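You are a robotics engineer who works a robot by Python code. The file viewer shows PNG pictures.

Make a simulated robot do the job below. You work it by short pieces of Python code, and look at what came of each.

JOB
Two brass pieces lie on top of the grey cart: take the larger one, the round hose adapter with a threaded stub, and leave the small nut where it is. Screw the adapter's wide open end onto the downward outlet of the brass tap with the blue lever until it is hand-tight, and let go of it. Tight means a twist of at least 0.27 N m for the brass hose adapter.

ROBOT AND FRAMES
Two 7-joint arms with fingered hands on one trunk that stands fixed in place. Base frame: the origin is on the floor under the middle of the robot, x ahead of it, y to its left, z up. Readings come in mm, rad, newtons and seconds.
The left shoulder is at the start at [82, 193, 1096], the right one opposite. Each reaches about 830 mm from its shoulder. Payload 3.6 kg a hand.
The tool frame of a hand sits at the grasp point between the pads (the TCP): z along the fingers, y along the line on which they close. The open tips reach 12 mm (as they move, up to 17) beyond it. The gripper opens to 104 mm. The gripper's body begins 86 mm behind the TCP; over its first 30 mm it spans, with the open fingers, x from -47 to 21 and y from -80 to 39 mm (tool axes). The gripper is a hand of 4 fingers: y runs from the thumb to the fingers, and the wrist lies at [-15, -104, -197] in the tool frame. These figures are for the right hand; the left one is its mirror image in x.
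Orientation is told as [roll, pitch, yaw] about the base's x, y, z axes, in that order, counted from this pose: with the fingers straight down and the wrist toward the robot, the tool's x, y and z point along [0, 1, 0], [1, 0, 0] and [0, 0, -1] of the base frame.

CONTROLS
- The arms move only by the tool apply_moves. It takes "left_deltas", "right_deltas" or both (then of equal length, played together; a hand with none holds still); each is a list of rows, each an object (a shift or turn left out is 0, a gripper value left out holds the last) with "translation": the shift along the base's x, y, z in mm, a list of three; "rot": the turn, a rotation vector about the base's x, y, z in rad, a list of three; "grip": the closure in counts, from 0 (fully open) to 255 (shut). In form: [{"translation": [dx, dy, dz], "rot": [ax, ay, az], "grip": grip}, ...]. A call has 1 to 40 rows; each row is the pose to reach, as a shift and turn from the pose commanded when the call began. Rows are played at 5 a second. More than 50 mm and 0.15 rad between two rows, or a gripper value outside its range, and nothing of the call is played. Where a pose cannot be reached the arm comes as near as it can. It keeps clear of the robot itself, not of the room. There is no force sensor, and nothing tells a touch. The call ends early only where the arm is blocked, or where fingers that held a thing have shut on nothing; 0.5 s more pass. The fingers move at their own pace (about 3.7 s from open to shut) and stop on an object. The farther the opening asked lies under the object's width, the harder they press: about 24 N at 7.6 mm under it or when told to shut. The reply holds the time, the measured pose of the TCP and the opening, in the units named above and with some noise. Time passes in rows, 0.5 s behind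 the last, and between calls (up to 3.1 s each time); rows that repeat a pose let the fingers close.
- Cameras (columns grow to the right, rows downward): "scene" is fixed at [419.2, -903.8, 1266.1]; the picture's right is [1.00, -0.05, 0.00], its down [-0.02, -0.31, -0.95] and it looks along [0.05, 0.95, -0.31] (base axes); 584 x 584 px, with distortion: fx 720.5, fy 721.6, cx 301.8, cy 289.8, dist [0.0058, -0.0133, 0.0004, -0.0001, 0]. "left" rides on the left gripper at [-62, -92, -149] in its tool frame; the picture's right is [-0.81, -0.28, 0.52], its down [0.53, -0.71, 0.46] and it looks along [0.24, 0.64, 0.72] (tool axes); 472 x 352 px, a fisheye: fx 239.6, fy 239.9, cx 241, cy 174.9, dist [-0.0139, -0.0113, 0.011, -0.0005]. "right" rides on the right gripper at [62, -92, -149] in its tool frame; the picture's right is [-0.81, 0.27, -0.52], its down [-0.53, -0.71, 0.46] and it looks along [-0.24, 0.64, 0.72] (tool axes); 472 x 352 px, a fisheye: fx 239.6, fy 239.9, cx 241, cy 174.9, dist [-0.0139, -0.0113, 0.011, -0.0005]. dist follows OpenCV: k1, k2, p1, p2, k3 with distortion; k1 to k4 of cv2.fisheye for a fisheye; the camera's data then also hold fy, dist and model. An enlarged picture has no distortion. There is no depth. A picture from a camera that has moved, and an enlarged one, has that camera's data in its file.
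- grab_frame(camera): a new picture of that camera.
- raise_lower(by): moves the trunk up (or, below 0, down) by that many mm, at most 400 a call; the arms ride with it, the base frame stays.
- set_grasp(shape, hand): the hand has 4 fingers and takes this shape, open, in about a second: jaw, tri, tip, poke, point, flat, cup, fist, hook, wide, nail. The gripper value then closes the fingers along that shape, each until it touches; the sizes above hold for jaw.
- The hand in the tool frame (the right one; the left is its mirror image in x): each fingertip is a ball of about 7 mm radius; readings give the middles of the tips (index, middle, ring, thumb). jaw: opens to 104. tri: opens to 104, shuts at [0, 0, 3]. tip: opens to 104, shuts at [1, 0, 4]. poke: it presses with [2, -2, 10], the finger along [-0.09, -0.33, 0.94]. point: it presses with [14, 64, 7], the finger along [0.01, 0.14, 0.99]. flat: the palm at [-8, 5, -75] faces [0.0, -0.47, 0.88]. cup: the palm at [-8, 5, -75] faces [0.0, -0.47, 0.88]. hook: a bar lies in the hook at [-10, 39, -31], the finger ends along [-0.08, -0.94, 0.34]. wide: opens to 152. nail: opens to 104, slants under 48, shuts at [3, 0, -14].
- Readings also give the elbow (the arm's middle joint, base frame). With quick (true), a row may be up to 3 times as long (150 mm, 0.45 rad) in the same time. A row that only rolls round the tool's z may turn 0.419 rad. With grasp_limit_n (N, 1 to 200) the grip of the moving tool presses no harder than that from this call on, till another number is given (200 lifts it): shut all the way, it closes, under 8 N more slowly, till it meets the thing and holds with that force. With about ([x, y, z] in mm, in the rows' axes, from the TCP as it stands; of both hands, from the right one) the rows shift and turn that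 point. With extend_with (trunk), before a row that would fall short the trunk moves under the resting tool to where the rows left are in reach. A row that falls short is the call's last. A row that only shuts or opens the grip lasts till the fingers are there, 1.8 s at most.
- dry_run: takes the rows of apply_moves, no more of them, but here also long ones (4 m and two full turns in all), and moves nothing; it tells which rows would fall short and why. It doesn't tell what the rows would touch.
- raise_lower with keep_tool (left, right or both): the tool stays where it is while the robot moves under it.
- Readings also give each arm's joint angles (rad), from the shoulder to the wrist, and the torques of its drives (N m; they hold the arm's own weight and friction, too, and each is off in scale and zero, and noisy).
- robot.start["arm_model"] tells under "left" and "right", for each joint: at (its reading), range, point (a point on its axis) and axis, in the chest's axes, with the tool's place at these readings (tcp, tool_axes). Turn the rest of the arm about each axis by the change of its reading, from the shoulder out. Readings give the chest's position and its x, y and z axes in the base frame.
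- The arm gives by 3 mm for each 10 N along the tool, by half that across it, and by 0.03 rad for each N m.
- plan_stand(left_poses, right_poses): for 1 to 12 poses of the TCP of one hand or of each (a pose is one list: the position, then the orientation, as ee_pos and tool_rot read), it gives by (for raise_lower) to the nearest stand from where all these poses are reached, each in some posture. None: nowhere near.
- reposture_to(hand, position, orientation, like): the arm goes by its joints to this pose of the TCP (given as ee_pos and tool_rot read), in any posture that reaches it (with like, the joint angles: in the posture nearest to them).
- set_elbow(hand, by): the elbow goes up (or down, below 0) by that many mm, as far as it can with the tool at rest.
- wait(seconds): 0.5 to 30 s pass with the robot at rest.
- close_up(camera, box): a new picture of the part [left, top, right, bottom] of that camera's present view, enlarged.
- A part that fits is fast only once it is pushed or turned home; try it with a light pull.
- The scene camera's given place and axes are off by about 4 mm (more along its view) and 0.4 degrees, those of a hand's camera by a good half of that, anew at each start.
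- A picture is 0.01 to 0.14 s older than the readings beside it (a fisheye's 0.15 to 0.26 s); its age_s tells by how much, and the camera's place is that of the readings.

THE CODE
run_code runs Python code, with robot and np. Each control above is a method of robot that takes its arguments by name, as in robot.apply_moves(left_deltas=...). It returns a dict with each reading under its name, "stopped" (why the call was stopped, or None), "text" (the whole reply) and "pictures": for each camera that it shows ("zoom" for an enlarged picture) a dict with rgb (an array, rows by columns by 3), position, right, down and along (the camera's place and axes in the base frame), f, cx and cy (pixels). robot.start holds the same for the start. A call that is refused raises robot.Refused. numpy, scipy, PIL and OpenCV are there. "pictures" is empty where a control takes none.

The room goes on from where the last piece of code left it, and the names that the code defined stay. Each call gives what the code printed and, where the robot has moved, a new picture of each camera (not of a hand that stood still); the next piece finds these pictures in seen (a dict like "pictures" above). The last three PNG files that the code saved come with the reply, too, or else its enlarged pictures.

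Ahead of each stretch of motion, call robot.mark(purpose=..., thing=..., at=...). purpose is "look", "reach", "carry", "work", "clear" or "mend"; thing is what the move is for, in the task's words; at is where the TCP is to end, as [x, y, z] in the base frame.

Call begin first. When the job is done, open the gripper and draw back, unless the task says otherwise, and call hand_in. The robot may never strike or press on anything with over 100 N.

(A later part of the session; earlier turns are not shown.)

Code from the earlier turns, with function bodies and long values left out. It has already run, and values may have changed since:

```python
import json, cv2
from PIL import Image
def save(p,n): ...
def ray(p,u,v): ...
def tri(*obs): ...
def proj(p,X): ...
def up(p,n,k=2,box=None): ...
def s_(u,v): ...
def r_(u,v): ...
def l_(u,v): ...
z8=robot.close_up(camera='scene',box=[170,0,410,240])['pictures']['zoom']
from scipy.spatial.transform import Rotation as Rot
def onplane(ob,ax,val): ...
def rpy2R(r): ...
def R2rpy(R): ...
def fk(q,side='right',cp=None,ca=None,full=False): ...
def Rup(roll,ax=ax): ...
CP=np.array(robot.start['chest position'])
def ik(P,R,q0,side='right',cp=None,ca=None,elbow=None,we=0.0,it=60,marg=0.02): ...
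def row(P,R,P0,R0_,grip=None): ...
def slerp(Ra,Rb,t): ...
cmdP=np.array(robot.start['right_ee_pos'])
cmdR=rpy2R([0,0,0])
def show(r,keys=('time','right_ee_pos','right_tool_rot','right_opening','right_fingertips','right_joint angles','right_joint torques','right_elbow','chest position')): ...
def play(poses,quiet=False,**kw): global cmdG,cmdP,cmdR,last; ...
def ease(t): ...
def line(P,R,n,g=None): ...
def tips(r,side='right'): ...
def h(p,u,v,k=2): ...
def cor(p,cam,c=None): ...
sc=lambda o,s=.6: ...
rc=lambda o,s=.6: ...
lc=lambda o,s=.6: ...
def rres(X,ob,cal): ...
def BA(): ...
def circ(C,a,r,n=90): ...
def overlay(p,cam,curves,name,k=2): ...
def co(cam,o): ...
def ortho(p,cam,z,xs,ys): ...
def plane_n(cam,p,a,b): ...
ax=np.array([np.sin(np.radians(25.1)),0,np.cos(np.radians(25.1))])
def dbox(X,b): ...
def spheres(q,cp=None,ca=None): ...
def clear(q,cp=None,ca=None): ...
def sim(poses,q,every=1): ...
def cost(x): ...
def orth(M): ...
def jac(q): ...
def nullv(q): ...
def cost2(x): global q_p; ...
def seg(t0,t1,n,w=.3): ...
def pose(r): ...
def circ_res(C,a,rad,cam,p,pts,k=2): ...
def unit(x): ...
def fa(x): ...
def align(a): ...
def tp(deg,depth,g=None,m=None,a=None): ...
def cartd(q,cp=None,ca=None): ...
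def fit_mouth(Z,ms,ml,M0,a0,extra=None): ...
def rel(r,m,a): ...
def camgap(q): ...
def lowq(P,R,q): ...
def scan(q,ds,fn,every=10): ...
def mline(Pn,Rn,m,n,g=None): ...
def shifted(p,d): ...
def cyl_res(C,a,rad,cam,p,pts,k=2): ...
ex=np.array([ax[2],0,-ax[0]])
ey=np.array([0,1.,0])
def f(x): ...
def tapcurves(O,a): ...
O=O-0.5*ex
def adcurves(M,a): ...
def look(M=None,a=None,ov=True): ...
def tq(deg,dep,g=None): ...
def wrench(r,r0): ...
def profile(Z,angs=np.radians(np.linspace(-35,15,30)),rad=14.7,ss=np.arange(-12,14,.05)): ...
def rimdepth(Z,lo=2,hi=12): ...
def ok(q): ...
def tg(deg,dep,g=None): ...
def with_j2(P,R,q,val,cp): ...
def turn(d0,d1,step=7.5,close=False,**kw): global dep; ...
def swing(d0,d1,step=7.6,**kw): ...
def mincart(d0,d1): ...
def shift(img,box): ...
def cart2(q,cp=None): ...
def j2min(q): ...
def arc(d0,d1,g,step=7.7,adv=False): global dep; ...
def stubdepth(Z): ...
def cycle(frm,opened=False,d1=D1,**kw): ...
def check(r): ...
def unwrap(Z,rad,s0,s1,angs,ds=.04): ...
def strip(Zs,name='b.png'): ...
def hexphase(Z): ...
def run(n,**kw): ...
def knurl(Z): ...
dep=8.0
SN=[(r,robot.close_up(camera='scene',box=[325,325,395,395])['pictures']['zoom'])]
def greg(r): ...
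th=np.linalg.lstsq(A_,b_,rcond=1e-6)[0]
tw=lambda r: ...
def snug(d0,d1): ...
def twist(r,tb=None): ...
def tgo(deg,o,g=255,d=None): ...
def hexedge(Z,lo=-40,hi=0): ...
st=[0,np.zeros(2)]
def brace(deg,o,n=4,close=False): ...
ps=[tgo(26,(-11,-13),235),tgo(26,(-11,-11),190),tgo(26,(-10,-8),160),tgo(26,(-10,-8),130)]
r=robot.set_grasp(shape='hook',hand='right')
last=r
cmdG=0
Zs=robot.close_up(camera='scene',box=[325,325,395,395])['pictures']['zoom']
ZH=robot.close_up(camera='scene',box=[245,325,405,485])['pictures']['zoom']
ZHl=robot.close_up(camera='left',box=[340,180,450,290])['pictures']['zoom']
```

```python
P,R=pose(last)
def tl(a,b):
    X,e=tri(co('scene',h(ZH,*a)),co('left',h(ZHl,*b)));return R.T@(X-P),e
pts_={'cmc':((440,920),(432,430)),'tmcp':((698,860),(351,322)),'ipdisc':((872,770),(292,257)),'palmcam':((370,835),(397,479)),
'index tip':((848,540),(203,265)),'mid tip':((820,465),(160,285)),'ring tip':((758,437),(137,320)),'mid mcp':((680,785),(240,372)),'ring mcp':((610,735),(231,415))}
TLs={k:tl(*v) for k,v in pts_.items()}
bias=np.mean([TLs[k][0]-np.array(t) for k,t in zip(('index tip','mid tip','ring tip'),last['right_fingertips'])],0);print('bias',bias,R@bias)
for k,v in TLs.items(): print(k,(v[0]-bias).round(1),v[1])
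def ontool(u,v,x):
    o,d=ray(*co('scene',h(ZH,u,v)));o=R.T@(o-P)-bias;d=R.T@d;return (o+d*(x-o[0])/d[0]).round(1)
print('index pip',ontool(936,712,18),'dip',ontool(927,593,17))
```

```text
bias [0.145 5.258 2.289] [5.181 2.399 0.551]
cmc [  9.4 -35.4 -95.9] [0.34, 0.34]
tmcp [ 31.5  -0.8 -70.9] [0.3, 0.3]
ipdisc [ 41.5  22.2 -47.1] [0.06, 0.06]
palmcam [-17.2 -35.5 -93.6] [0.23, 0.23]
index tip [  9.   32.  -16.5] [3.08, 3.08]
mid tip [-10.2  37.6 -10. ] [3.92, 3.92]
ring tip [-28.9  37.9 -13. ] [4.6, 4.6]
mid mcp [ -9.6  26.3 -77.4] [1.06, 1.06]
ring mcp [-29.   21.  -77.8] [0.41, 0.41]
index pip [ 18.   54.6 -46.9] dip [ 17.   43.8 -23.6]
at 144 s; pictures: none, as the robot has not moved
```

```python
bias=R.T@np.array([1.5,0,1.2])
for uv in [(660,740),(610,712),(520,708),(485,715),(440,760),(380,795),(320,806),(240,805)]: print(uv,ontool(*uv,-28),ontool(*uv,-36))
P_,R_=pose(robot.start)
for uv in [(372,182),(340,178),(300,170),(265,152),(230,128)]:
    o,d=ray(cor(z8,'scene'),*uv);o=R_.T@(o-P_);d=R_.T@d;print('z8',(o+d*(-28-o[0])/d[0]).round(1))
for nm,uv,x in [('mcp',(405,150),-30),('pip',(503,298),-37),('dip',(521,403),-36)]:
    o,d=ray(cor(z8,'scene'),*uv);o=R_.T@(o-P_);d=R_.T@d;print(nm,(o+d*(x-o[0])/d[0]).round(1))
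hh=np.array([0,.6,.8]);TH=np.stack([[1.,0,0],hh,np.cross([1,0,0],hh)],1)
def Rh(phi):
    hw=np.cos(np.radians(phi))*ex+np.sin(np.radians(phi))*ey
    return np.stack([-ax,hw,np.cross(-ax,hw)],1)@TH.T
CR=O+(9.1-5.5)*ax+np.array([-1.8,0.5,-1.6])   # middle of the ring, in commanded coordinates
def hp(phi,c,g=None):
    R=Rh(phi);return (CR-R@np.array(c,float),R,g)
for phi in (10,25,40):
    Pn,Rn,_=hp(phi,(-75,8,-50));n=16
    print(phi,Rot.from_matrix(Rn@cmdR.T).magnitude())
    q=sim(mline(Pn,Rn,np.array([-28,20,-40.]),n),last['right_joint angles'],4)
    q=sim([hp(phi,(x,4,-60)) for x in (-60,-45,-28)]+[hp(phi+d,(-28,4,-62)) for d in (10,20,30)],q,2);print(camgap(q),cart2(q))
```

```text
(660, 740) [-28.   36.7 -77. ] [-36.   43.6 -81. ]
(610, 712) [-28.   22.8 -71.5] [-36.   29.5 -75.5]
(520, 708) [-28.    1.7 -71.4] [-36.    8.2 -75.4]
(485, 715) [-28.   -5.7 -73.1] [-36.    0.7 -77.1]
(440, 760) [-28.  -12.6 -82.6] [-36.   -6.3 -86.7]
(380, 795) [-28.  -23.5 -90.1] [-36.  -17.3 -94.3]
(320, 806) [-28.  -36.  -92.7] [-36.  -29.9 -96.9]
(240, 805) [-28.  -53.4 -92.9] [-36.  -47.5 -97.1]
z8 [-28.   22.  -73.2]
z8 [-28.   13.8 -74.2]
z8 [-28.    3.6 -76.3]
z8 [-28.   -5.2 -80.7]
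z8 [-28.  -13.9 -86.5]
mcp [-30.   30.2 -81. ]
pip [-37.   55.1 -44.7]
dip [-36.   60.8 -17.6]
10 1.8224454752406194
0 [514. -50. 848.] [ 0.86  0.4  -1.05  1.4  -2.23 -1.04 -0.42] 0.0 el [ 179. -291.  816.] {'cart': 60, 'rimN': 30, 'rimR': 50, 'tap': 69}
4 [530. -66. 842.] [ 0.75  0.37 -0.94  1.59 -1.95 -0.89 -0.42] 0.0 el [ 151. -284.  805.] {'rimN': 52}
8 [544. -81. 824.] [ 0.59  0.26 -0.71  1.91 -1.19 -0.7  -0.77] 0.0 el [ 109. -253.  791.] {}
12 [545. -82. 809.] [ 0.66  0.24 -0.62  2.11 -0.42 -0.98 -0.98] 0.0 el [ 132. -251.  793.] {}
15 [544. -81. 806.] [ 0.69  0.24 -0.57  2.14 -0.24 -1.07 -0.98] 0.0 el [ 143. -251.  795.] {'tap': 60}
0 [560. -81. 815.] [ 0.75  0.23 -0.56  2.11 -0.2  -1.09 -0.99] 0.0 el [ 160. -249.  799.] {'post': 64, 'tap': 44}
2 [573. -81. 844.] [ 0.83  0.21 -0.54  2.12 -0.14 -1.17 -1.02] 0.0 el [ 185. -244.  805.] {'post': 50, 'tap': 12}
4 [582. -62. 840.] [ 0.87  0.42 -0.51  2.07  0.39 -0.88 -1.16] 0.0 el [ 191. -307.  826.] {'cart': 31, 'post': 43, 'tap': 13}
5 [583. -51. 839.] [ 0.92  0.54 -0.56  2.01  0.7  -0.72 -1.29] 0.0 el [ 201. -339.  847.] {'cart': 3, 'post': 42, 'tap': 13}
27.495907533456787 -4.389259504211708
25 1.9119388397238326
0 [514. -49. 848.] [ 0.86  0.4  -1.06  1.4  -2.23 -1.04 -0.42] 0.0 el [ 180. -292.  816.] {'cart': 60, 'rimN': 30, 'rimR': 50, 'tap': 69}
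4 [532. -63. 842.] [ 0.75  0.41 -0.95  1.63 -1.92 -0.83 -0.4 ] 0.0 el [ 153. -296.  810.] {'rimN': 58, 'tap': 69}
8 [550. -74. 822.] [ 0.63  0.39 -0.74  1.96 -0.99 -0.6  -0.79] 0.0 el [ 122. -292.  803.] {}
12 [551. -72. 806.] [ 0.79  0.53 -0.74  2.12 -0.14 -0.81 -0.83] 0.0 el [ 165. -332.  829.] {'cart': 41}
15 [549. -69. 803.] [ 0.85  0.56 -0.72  2.13  0.08 -0.83 -0.79] 0.0 el [ 177. -343.  839.] {'cart': 24, 'tap': 61}
0 [565. -67. 812.] [ 0.9   0.55 -0.72  2.09  0.12 -0.85 -0.81] 0.0 el [ 193. -340.  843.] {'cart': 20, 'post': 59, 'tap': 44}
2 [579. -67. 841.] [ 0.99  0.55 -0.72  2.1   0.19 -0.91 -0.82] 0.0 el [ 215. -339.  854.] {'cart': 11, 'post': 46, 'tap': 13}
4 [583. -46. 839.] [ 1.16  0.76 -0.88  1.97  0.76 -0.46 -1.08] 0.0 el [ 231. -391.  905.] {'cart': 8, 'post': 42, 'tap': 14}
5 [581. -35. 840.] [ 1.53  0.88 -1.36  1.86  1.46 -0.1  -1.54] 0.0 el [ 266. -415.  974.] {'cart': 38, 'post': 43, 'tap': 14}
54.47166641383808 35.66184371124156
40 2.0220679470363563
0 [514. -49. 848.] [ 0.86  0.4  -1.06  1.41 -2.23 -1.04 -0.41] 0.0 el [ 180. -292.  816.] {'cart': 59, 'rimN': 30, 'rimR': 50, 'tap': 69}
4 [535. -61. 842.] [ 0.77  0.45 -0.96  1.66 -1.91 -0.77 -0.37] 0.0 el [ 155. -308.  815.] {'cart': 66, 'rimN': 64, 'tap': 68}
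8 [555. -67. 821.] [ 0.73  0.54 -0.81  1.98 -0.85 -0.5  -0.72] 0.0 el [ 145. -334.  825.] {'cart': 52}
12 [555. -60. 804.] [ 1.01  0.77 -0.96  2.06  0.01 -0.51 -0.64] 0.0 el [ 200. -392.  886.] {'cart': -8}
15 [552. -56. 802.] [ 1.12  0.82 -1.03  2.04  0.25 -0.44 -0.61] 0.0 el [ 215. -405.  908.] {'cart': -3, 'tap': 62}
0 [567. -52. 811.] [ 1.19  0.8  -1.05  2.01  0.3  -0.45 -0.62] 0.0 el [ 229. -400.  914.] {'cart': 3, 'post': 58, 'tap': 45}
2 [581. -52. 840.] [ 1.29  0.82 -1.08  2.02  0.39 -0.49 -0.63] 0.0 el [ 246. -402.  931.] {'cart': 26, 'post': 44, 'tap': 14}
4 [580. -30. 841.] [ 1.87  0.87 -1.81  1.8   0.87  0.19 -0.8 ] 0.0 el [ 296. -412. 1031.] {'cart': 58, 'post': 44, 'tap': 14}
5 [576. -20. 843.] [ 2.05  0.78 -2.09  1.67  0.77  0.51 -0.61] 0.0 el [ 320. -394. 1061.] {'cart': 59, 'post': 47, 'tap': 14}
68.83664917747909 56.84975667660825
at 144 s; pictures: none, as the robot has not moved
```

```python
def chain(p,r,n=5): return [(np.array(p[i])*(1-t)+np.array(p[i+1])*t,r) for i in range(len(p)-1) for t in np.linspace(0,1,n)]
HS=chain([(-29,30,-81),(-29,57,-46),(-28,49,-21),(-28,37,-13)],9)+chain([(-10,33,-80),(-10,59,-43),(-10,50,-18),(-11,37,-10)],9)+chain([(9,32,-84),(9,58,-46),(9,47,-23),(9,33,-16)],9)+chain([(9,-33,-95),(31,1,-70),(41,27,-55),(50,49,-42)],12)
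for x in (-30,-13,4): HS+=chain([(x,18,-88),(x,3,-90),(x,-20,-108),(x,-50,-112)],16)
HX=np.array([a for a,b in HS]);HR=np.array([b for a,b in HS])
TS=chain([O-20*ax,O-8*ax],6)+chain([O+2*ax,O+4*ax],15.5,2)+chain([O+14*ax,O+55*ax,[585,-51,957],[680,-51,957],[688,-51,650]],15)+chain([[598,-58,988],[598,18,990]],9)+chain([[645,-51,830],[645,-51,770],[622,-20,770]],10)
TX=np.array([a for a,b in TS]);TR=np.array([b for a,b in TS])
def tapgap(P,R): return (np.linalg.norm((P+[1.8,-.5,1.6]+HX@R.T)[:,None]-TX[None],axis=2)-HR[:,None]-TR[None]).min()
PH0=-18;c0=cmdR.T@(CR-cmdP);c1_=np.array([-28,7,-54.]);n=20;ps=[]
for i in range(1,n+1):
    u=i/n;t=.6*u+.4*ease(u);R=slerp(cmdR,Rh(PH0),t);c=c0+(c1_-c0)*ease(u)+np.array([0,-9,0])*np.sin(np.pi*u);ps.append((CR-R@c,R,None))
print([round(tapgap(P,R)) for P,R,g in ps],max(Rot.from_matrix(ps[i+1][1]@ps[i][1].T).magnitude() for i in range(n-1)))
q=sim(ps,last['right_joint angles'],3);print(camgap(q),cart2(q))
tw_=[hp(PH0+d,(-28,6,-58)) for d in (8,16,24,32)]
for p in tw_: q=ik(*p[:2],q)[0];print(round(cart2(q)),end=' ')
print(robot.dry_run(right_deltas=[row(P,R,cmdP,cmdR) for P,R,g in ps+tw_])['text'])
```

```text
[34, 33, 31, 29, 27, 24, 22, 20, 17, 15, 14, 15, 15, 16, 18, 15, 10, 7, 5, 4] 0.10317358946595794
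0 [513. -46. 849.] [ 0.84  0.38 -1.04  1.41 -2.21 -1.04 -0.43] 0.0 el [ 176. -284.  813.] {'rimN': 30, 'rimR': 54, 'tap': 68}
3 [518. -40. 861.] [ 0.77  0.29 -0.97  1.52 -2.06 -0.98 -0.51] 0.0 el [ 159. -259.  801.] {'rimN': 49, 'tap': 56}
6 [529. -44. 876.] [ 0.7   0.17 -0.86  1.65 -1.86 -0.92 -0.64] 0.0 el [ 141. -223.  791.] {'tap': 37}
9 [542. -57. 885.] [ 0.64  0.02 -0.73  1.77 -1.6  -0.88 -0.82] 0.0 el [ 126. -179.  787.] {'tap': 21}
12 [553. -76. 883.] [ 0.62 -0.13 -0.61  1.86 -1.33 -0.92 -1.  ] 0.0 el [ 122. -137.  791.] {'post': 68, 'tap': 18}
15 [556. -92. 870.] [ 0.64 -0.24 -0.51  1.92 -1.11 -1.02 -1.11] 0.0 el [ 127. -105.  800.] {'post': 64, 'tap': 18}
18 [552. -99. 857.] [ 0.65 -0.33 -0.44  1.96 -0.98 -1.14 -1.17] 0.0 el [133. -80. 809.] {'post': 68, 'tap': 13}
19 [549. -99. 855.] [ 0.66 -0.36 -0.42  1.97 -0.95 -1.17 -1.18] 0.0 el [134. -73. 812.] {'tap': 11}
-2.952535485409385 207.66266849438662
206 191 169 143 every row is in reach
right fingertips at the last pose, as now bent (base frame): [[569.0, -43.0, 838.0], [583.0, -41.0, 851.0], [587.0, -41.0, 869.0], [535.0, -18.0, 807.0]]
at 144 s; pictures: scene
```

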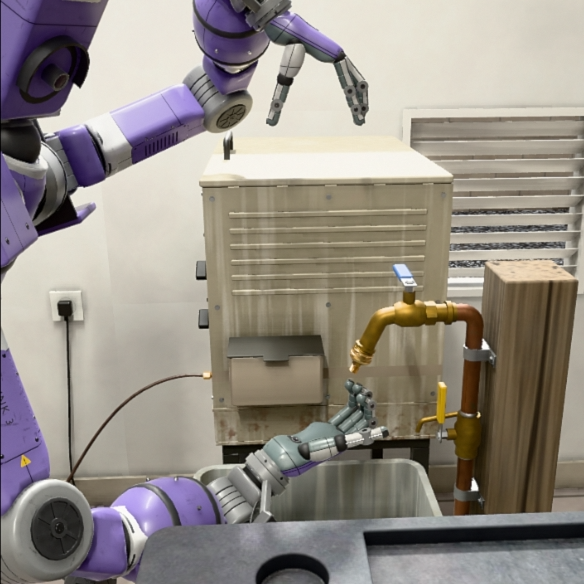

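```python
def wayin(PH0):
    ps=[]
    for i in range(1,19):
        u=i/18;t=.6*u+.4*ease(u);R=slerp(cmdR,Rh(PH0),t);c=c0+(c1_-c0)*ease(u)+np.array([0,-9,0])*np.sin(np.pi*u);ps.append((CR-R@c,R,None))
    return ps
for PH0 in (-18,-12,-6):
    q=np.array(last['right_joint angles'])
    for P_,R_,g in wayin(PH0):
        q=ik(P_,R_,q)[0]
        if q[1]<0: q=with_j2(P_,R_,q,0,CP)
    o=[round(camgap(q))]
    for d in range(4,37,4): q=ik(*hp(PH0+d,(-28,6,-58))[:2],q)[0];o.append(round(cart2(q)))
    print(PH0,o)
PH0=-8;ps=wayin(PH0);print([round(tapgap(P,R)) for P,R,g in ps])
robot.mark(purpose='reach',thing='brass hose adapter',at=[float(x) for x in ps[-1][0]])
r=play(ps);RH0=r
def look2():
    Z=robot.close_up(camera='scene',box=[325,325,395,395])['pictures']['zoom'];SN.append((last,Z))
    a=robot.close_up(camera='scene',box=[300,300,420,420])['pictures']['zoom'];b=robot.close_up(camera='left',box=[345,175,415,245])['pictures']['zoom']
    u,v=proj(cor(robot.grab_frame(camera='right')['pictures']['right'],'right'),O)[0]
    c=robot.close_up(camera='right',box=[u-50,v-50,u+50,v+50])['pictures']['zoom']
    up(a,'a.png',1.8);up(b,'b.png',2);up(c,'c.png',2);print('hex',hexedge(Z),hexedge(Z,20,48));return a,b,c
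ZK=[look2()]
```

```text
-18 [-16, 90, 85, 79, 74, 68, 63, 59, 55, 49]
-12 [-14, 97, 91, 85, 80, 74, 68, 63, 55, 44]
-6 [-11, 103, 97, 90, 83, 77, 71, 61, 50, 38]
[34, 33, 30, 28, 25, 22, 20, 17, 15, 14, 15, 15, 17, 17, 12, 8, 5, 4]
stopped: None
   time 148.1
   right_ee_pos [557.6, -93.3, 852.2]
   right_tool_rot [-1.252, 0.303, 0.837]
   right_opening 39.9
   right_fingertips [[8.5, 33.2, -15.9], [-10.1, 37.5, -10.3], [-29.0, 30.8, -14.6], [49.9, 47.9, -41.9]]
   right_joint angles [0.979, 0.209, -0.791, 2.058, -0.475, -1.501, -0.75]
   right_joint torques [10.39, -3.01, 2.98, 4.46, -0.76, 0.58, 0.14]
   right_elbow [224.3, -235.9, 819.6]
   chest position [65.5, 0.4, 1106.4]
  err pos [0.905 0.558 0.764] rot [-0.    -0.002  0.   ]
hex -27.5 34.4
at 148 s; pictures: scene, right, a.png, b.png, c.png
```

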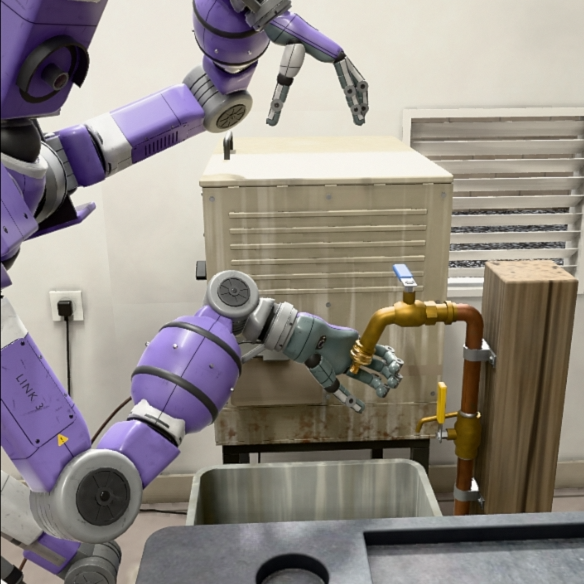

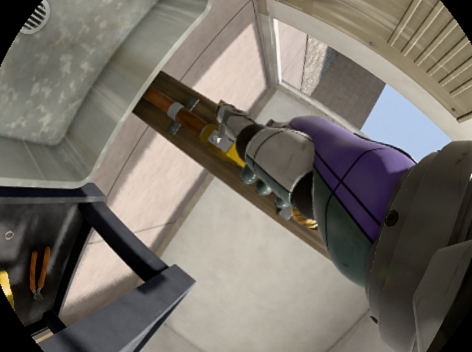

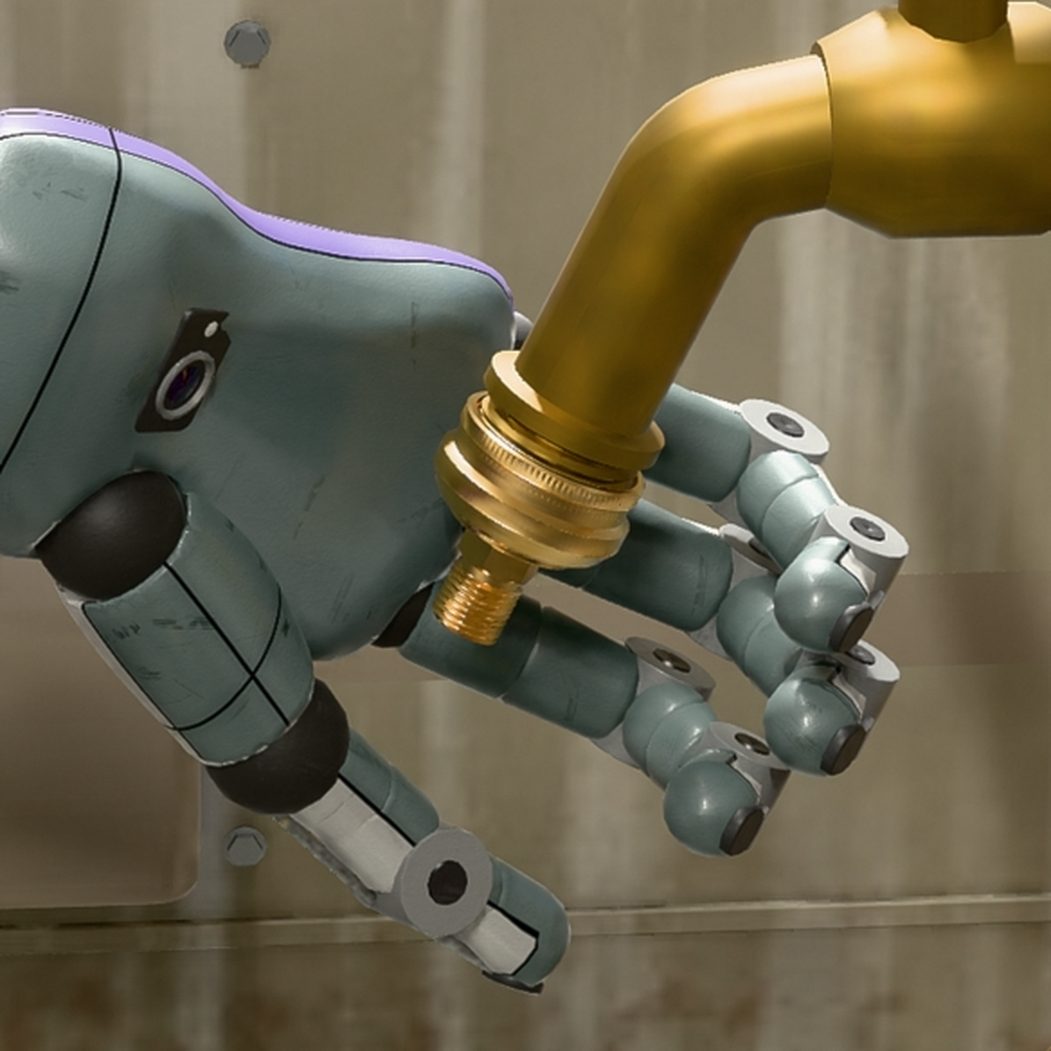

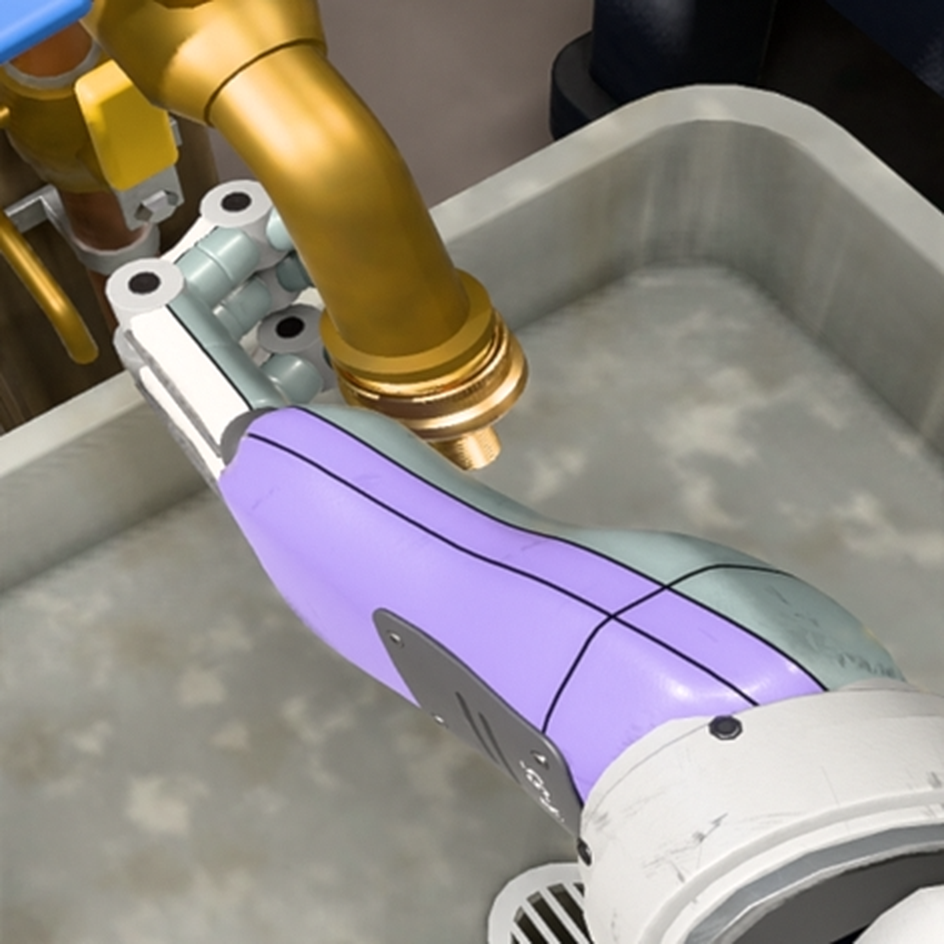

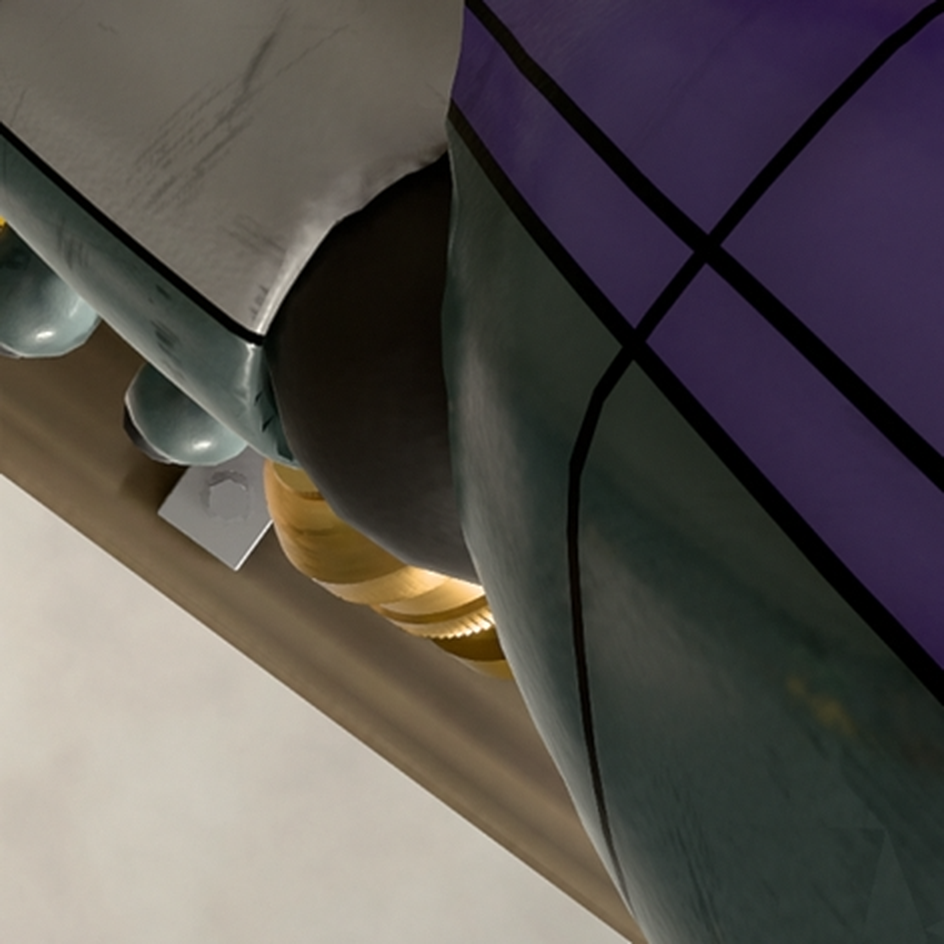

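```python
q=np.array(last['right_joint angles']);o=[round(cart2(q))]
for d in range(4,37,4): q=ik(*hp(PH0+d,(-28,9,-66))[:2],q)[0];o.append(round(cart2(q)))
print('cart',o,'cam',camgap(last['right_joint angles']))
def ftool(r): return cmdR.T@(np.stack([ex,ey,ax],1)@twist(r,np.array(RH0['right_joint torques'])+greg(r)@th-greg(RH0)@th)[:3])
cg=np.array([-28,7,-62.])
robot.mark(purpose='work',thing='brass hose adapter',at=[float(x) for x in hp(PH0,cg)[0]])
r=play([hp(PH0,c1_+(cg-c1_)*t,g) for t,g in ((.35,14),(.7,28),(1,42),(1,255))]);print(ftool(r))
ZK.append(look2())
```

```text
cart [35, 26, 23, 21, 21, 17, 10, 3, -1, -4] cam -8.060793161660932
stopped: None
   time 150.8
   right_ee_pos [562.6, -99.2, 849.8]
   right_tool_rot [-1.257, 0.307, 0.834]
   right_opening 4.5
   right_fingertips [[8.4, 3.5, -52.5], [-10.4, 2.8, -50.0], [-26.8, 0.0, -43.3], [41.1, 51.1, -42.8]]
   right_joint angles [0.981, 0.222, -0.778, 2.046, -0.463, -1.482, -0.75]
   right_joint torques [11.45, -2.01, 3.45, 4.63, -0.97, 0.16, 0.11]
   right_elbow [222.9, -242.8, 821.7]
   chest position [65.6, 0.6, 1106.4]
  err pos [0.771 0.302 0.769] rot [-0.007 -0.003 -0.001]
[-0.395 -1.627  0.473]
hex -27.7 21.1
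at 151 s; pictures: scene, right, a.png, b.png, c.png
```

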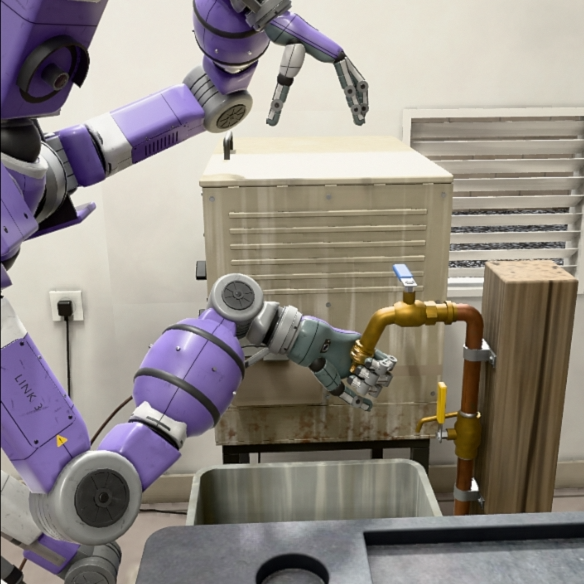

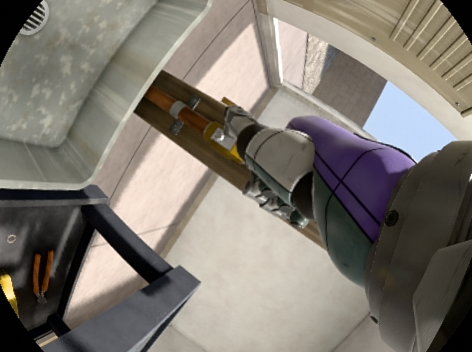

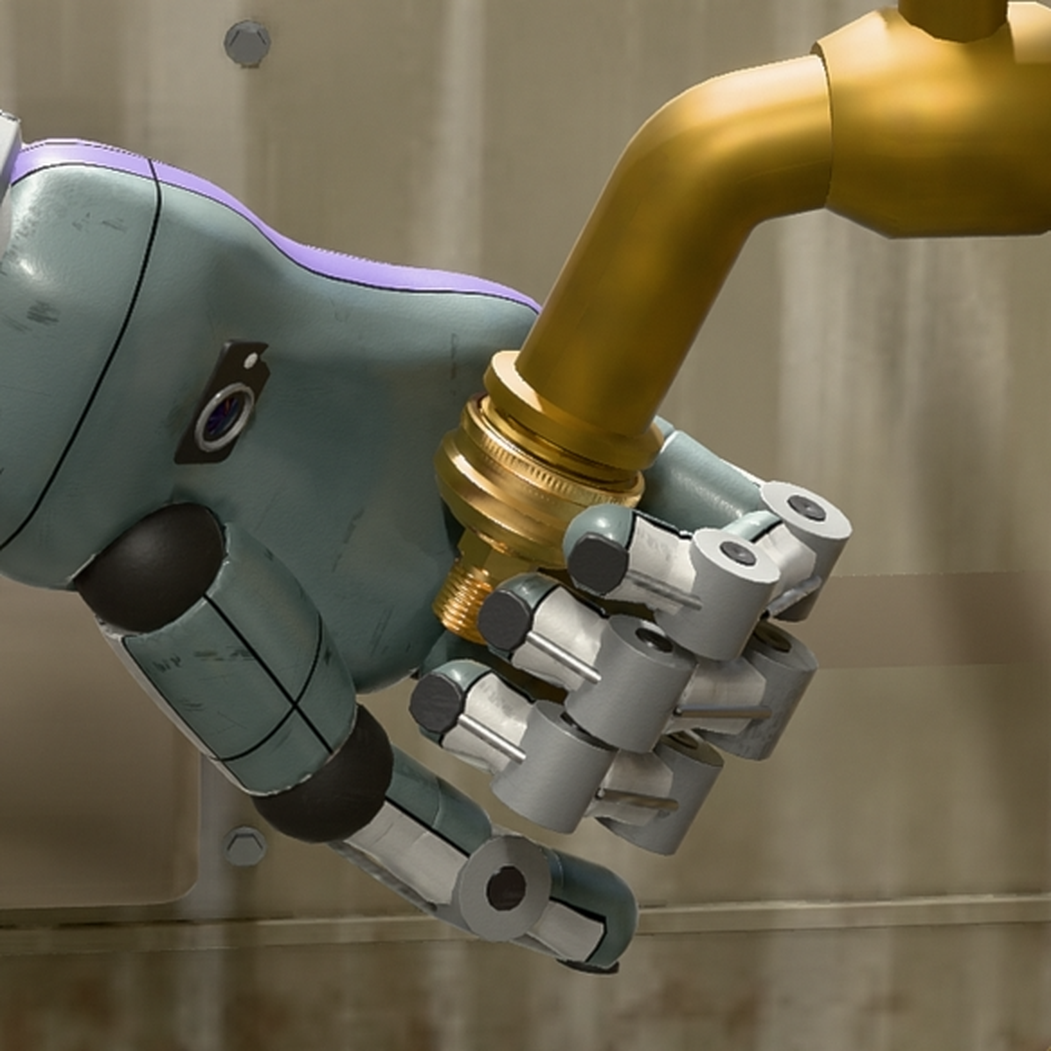

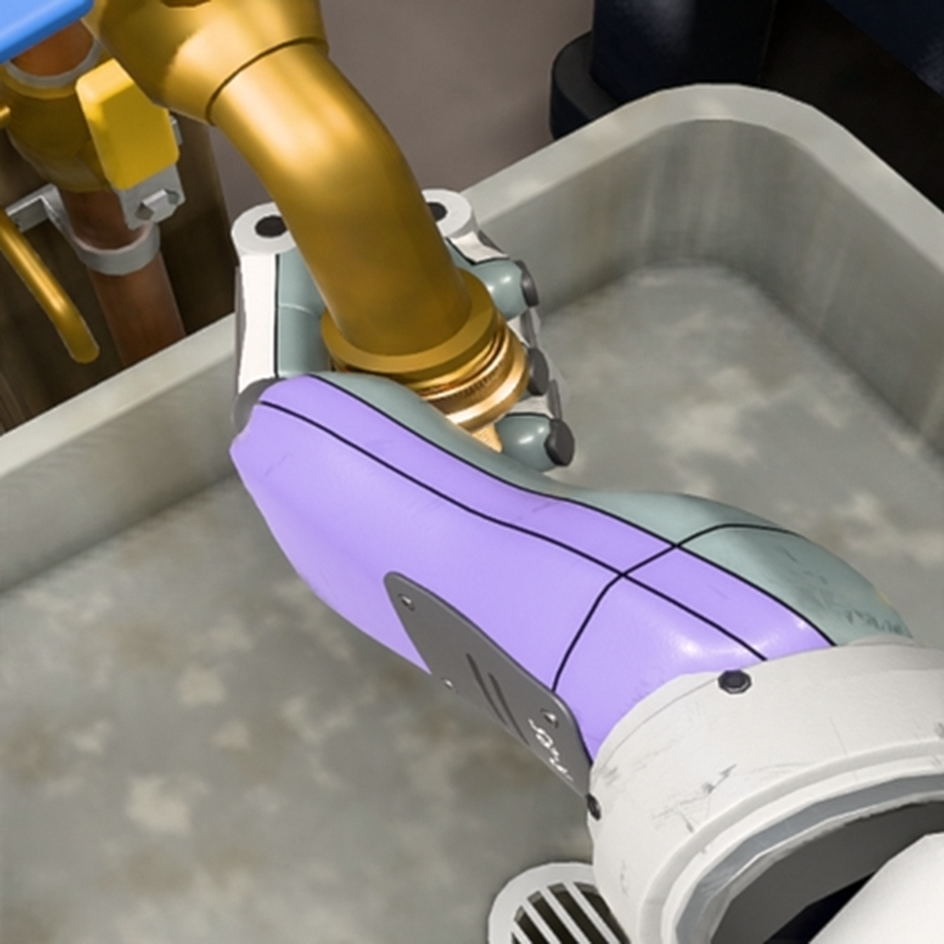

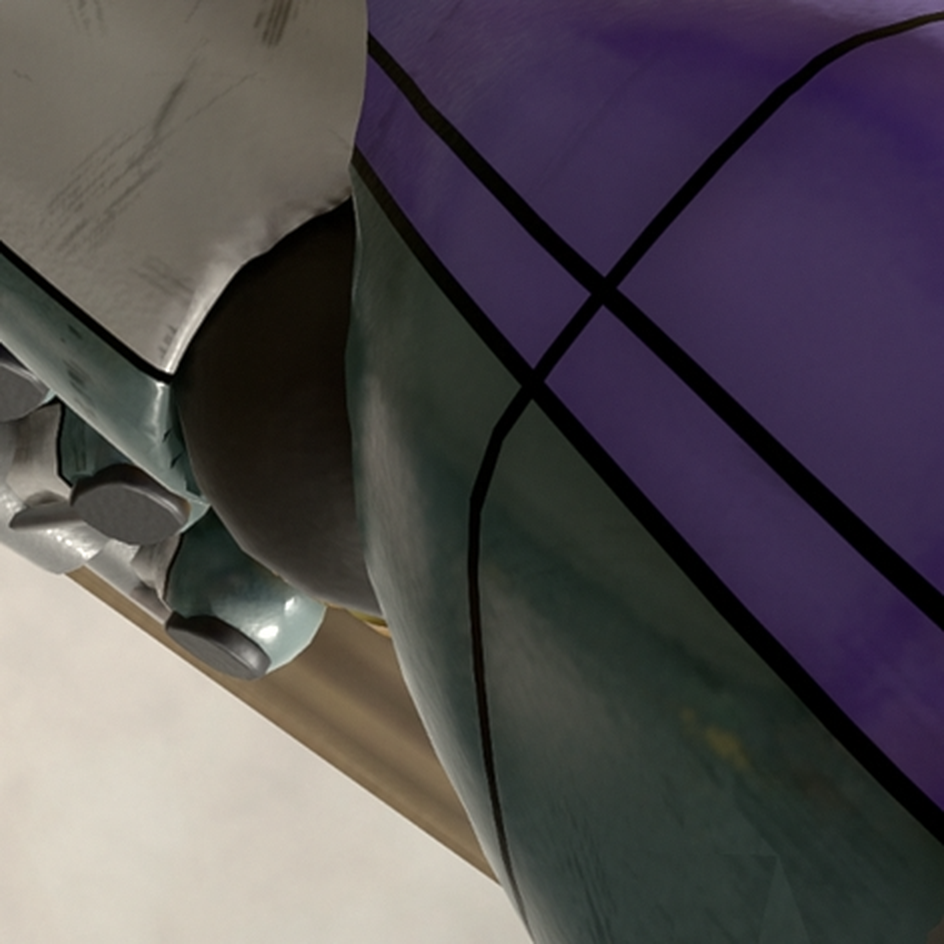

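```python
hs=[PH0,cg.copy()]
def wrap(phi,c,n=5):
    c=np.array(c,float)
    ps=[hp(hs[0]+(phi-hs[0])*i/n,hs[1]+(c-hs[1])*i/n,255) for i in range(1,n+1)];hs[0],hs[1]=phi,c
    robot.mark(purpose='work',thing='brass hose adapter',at=[float(x) for x in ps[-1][0]])
    r=play(ps);print('force',ftool(r),'cart',round(cart2(r['right_joint angles'])),shift(robot.grab_frame(camera='scene')['pictures']['scene']['rgb'],(245,548,335,580)))
    ZK.append(look2());strip([z for _,z in SN[-6:]],'c.png')
wrap(PH0+10,(-28,10,-70))
```

```text
stopped: None
   time 152.3
   right_ee_pos [570.2, -93.3, 845.5]
   right_tool_rot [-1.216, 0.255, 1.005]
   right_opening 2.7
   right_fingertips [[6.7, 1.8, -62.1], [-10.3, -0.3, -56.5], [-26.6, -1.8, -46.0], [38.9, 52.9, -44.8]]
   right_joint angles [0.962, 0.312, -0.733, 2.093, -0.278, -1.326, -0.778]
   right_joint torques [10.88, 4.27, 7.81, 2.3, -2.28, -0.76, 0.27]
   right_elbow [217.2, -270.0, 822.4]
   chest position [65.8, 0.7, 1107.9]
  err pos [-3.141  5.725  1.862] rot [-0.015 -0.005  0.   ]
force [-0.787 -9.362 10.595] cart 21 [ 3.18 -0.54]
hex -27.8 25.4
at 152 s; pictures: scene, right, a.png, b.png, c.png
```

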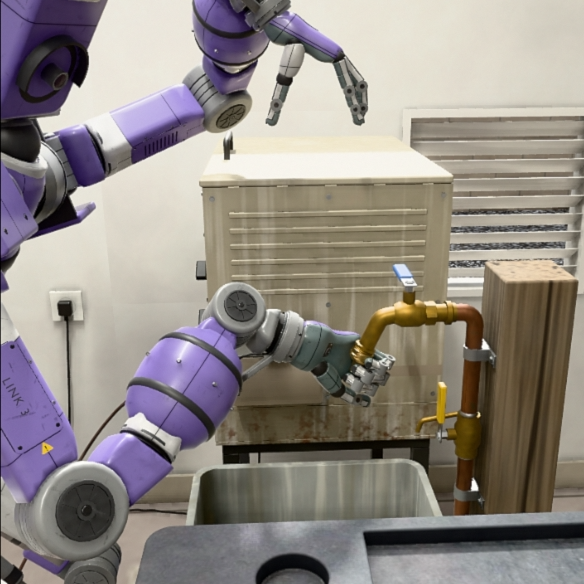

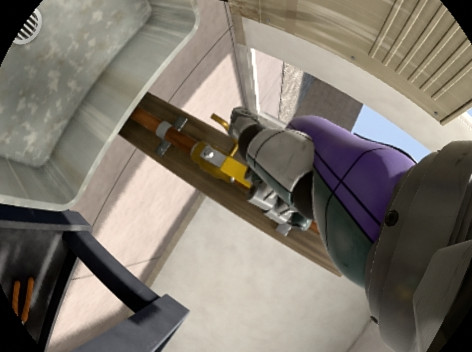

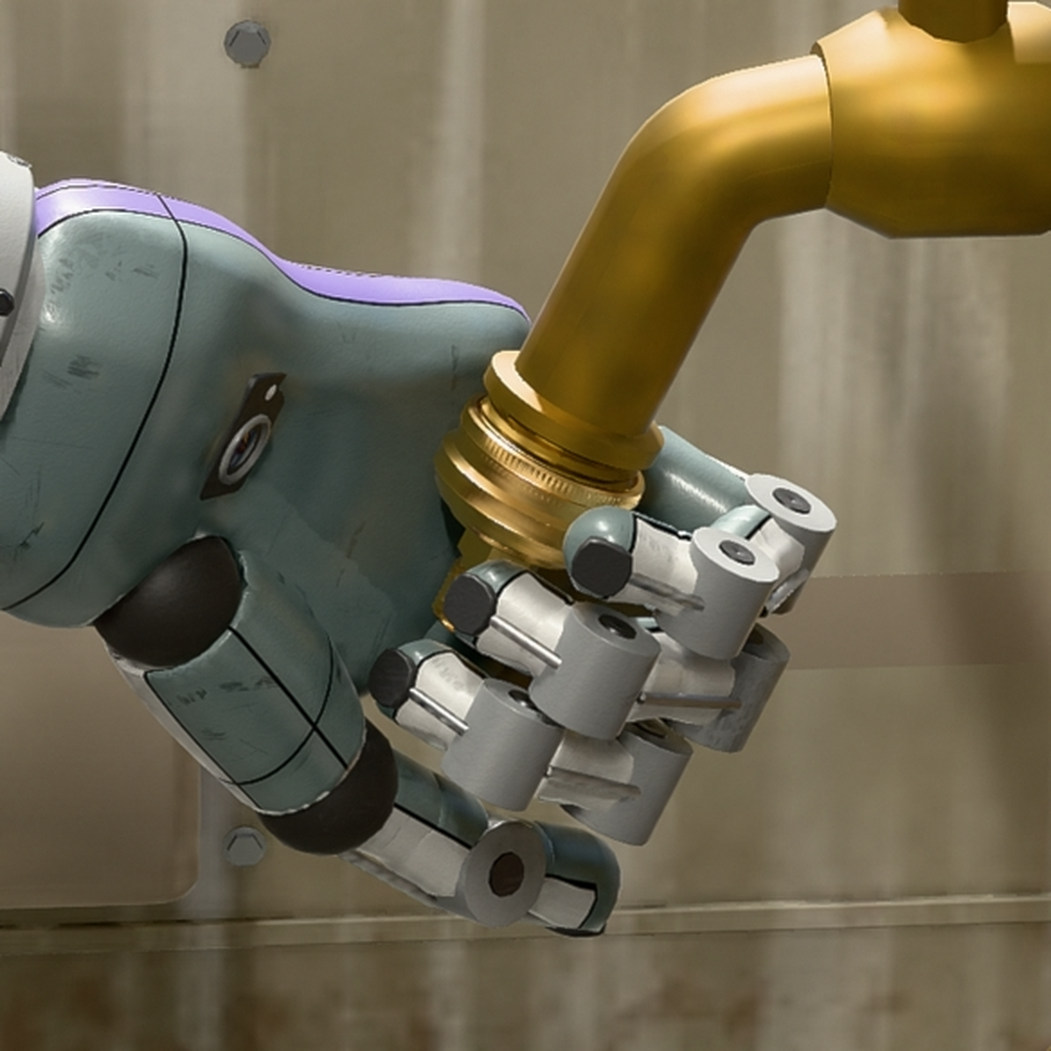

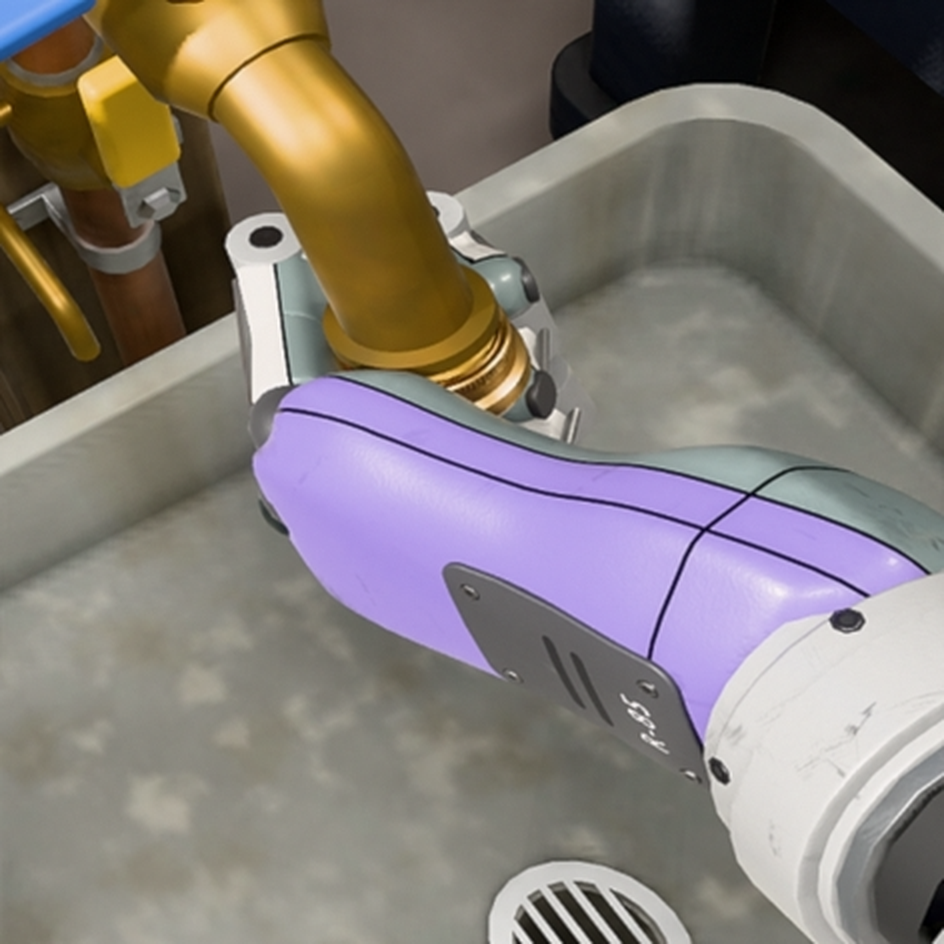

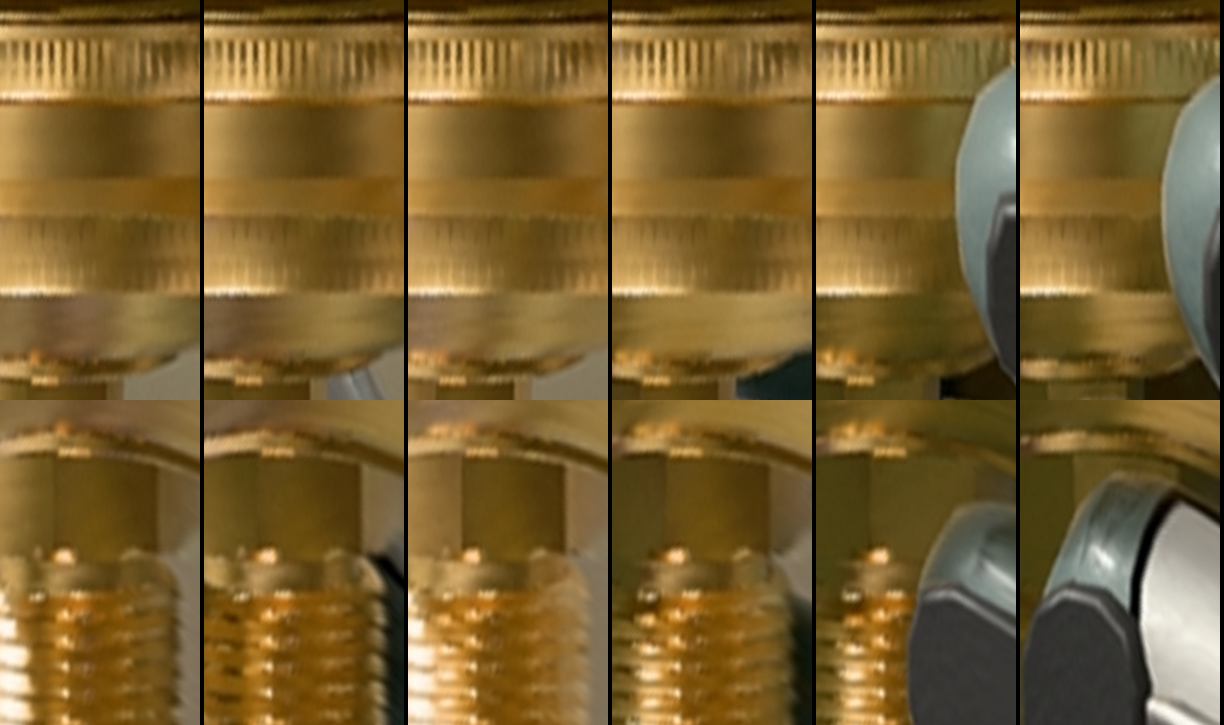

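```python
print(hs, cmdP, cmdG)
print(last['text'][:1500])
look2()
```

```text
[2, array([-28.,  10., -70.])] [573.341 -99.025 843.638] 255
time: 152.3
left_ee_pos: [491.1, 100.2, 1175.8]
left_tool_rot: [-0.002, 0.001, 0.001]
left_opening: 103.8
left_shape: jaw
left_fingertips: [[-5.6, 57.8, 2.8], [10.7, 59.1, 4.1], [27.6, 59.3, -0.3], [-0.1, -59.1, 1.9]]
left_joint angles: [2.442, 0.557, -0.983, 1.801, 1.351, -2.012, 1.107]
left_joint torques: [15.83, -0.94, 5.05, -2.04, -0.58, 0.34, -0.01]
left_elbow: [342.5, 338.3, 1193.2]
right_ee_pos: [570.2, -93.3, 845.5]
right_tool_rot: [-1.216, 0.255, 1.005]
right_opening: 2.7
right_shape: hook
right_fingertips: [[6.7, 1.8, -62.1], [-10.3, -0.3, -56.5], [-26.6, -1.8, -46.0], [38.9, 52.9, -44.8]]
right_joint angles: [0.962, 0.312, -0.733, 2.093, -0.278, -1.326, -0.778]
right_joint torques: [10.88, 4.27, 7.81, 2.3, -2.28, -0.76, 0.27]
right_elbow: [217.2, -270.0, 822.4]
right joints allow a turn about the tool's z of: [2.443, -3.142]
trunk travel left (down, up): [-328.0, 208.0]
chest position: [65.8, 0.7, 1107.9]
chest axes: [[0.8404, -0.0006, -0.542], [0.0, 1.0, -0.0012], [0.542, 0.001, 0.8404]]
hex -27.8 25.2
at 152 s; pictures: a.png, b.png, c.png
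```

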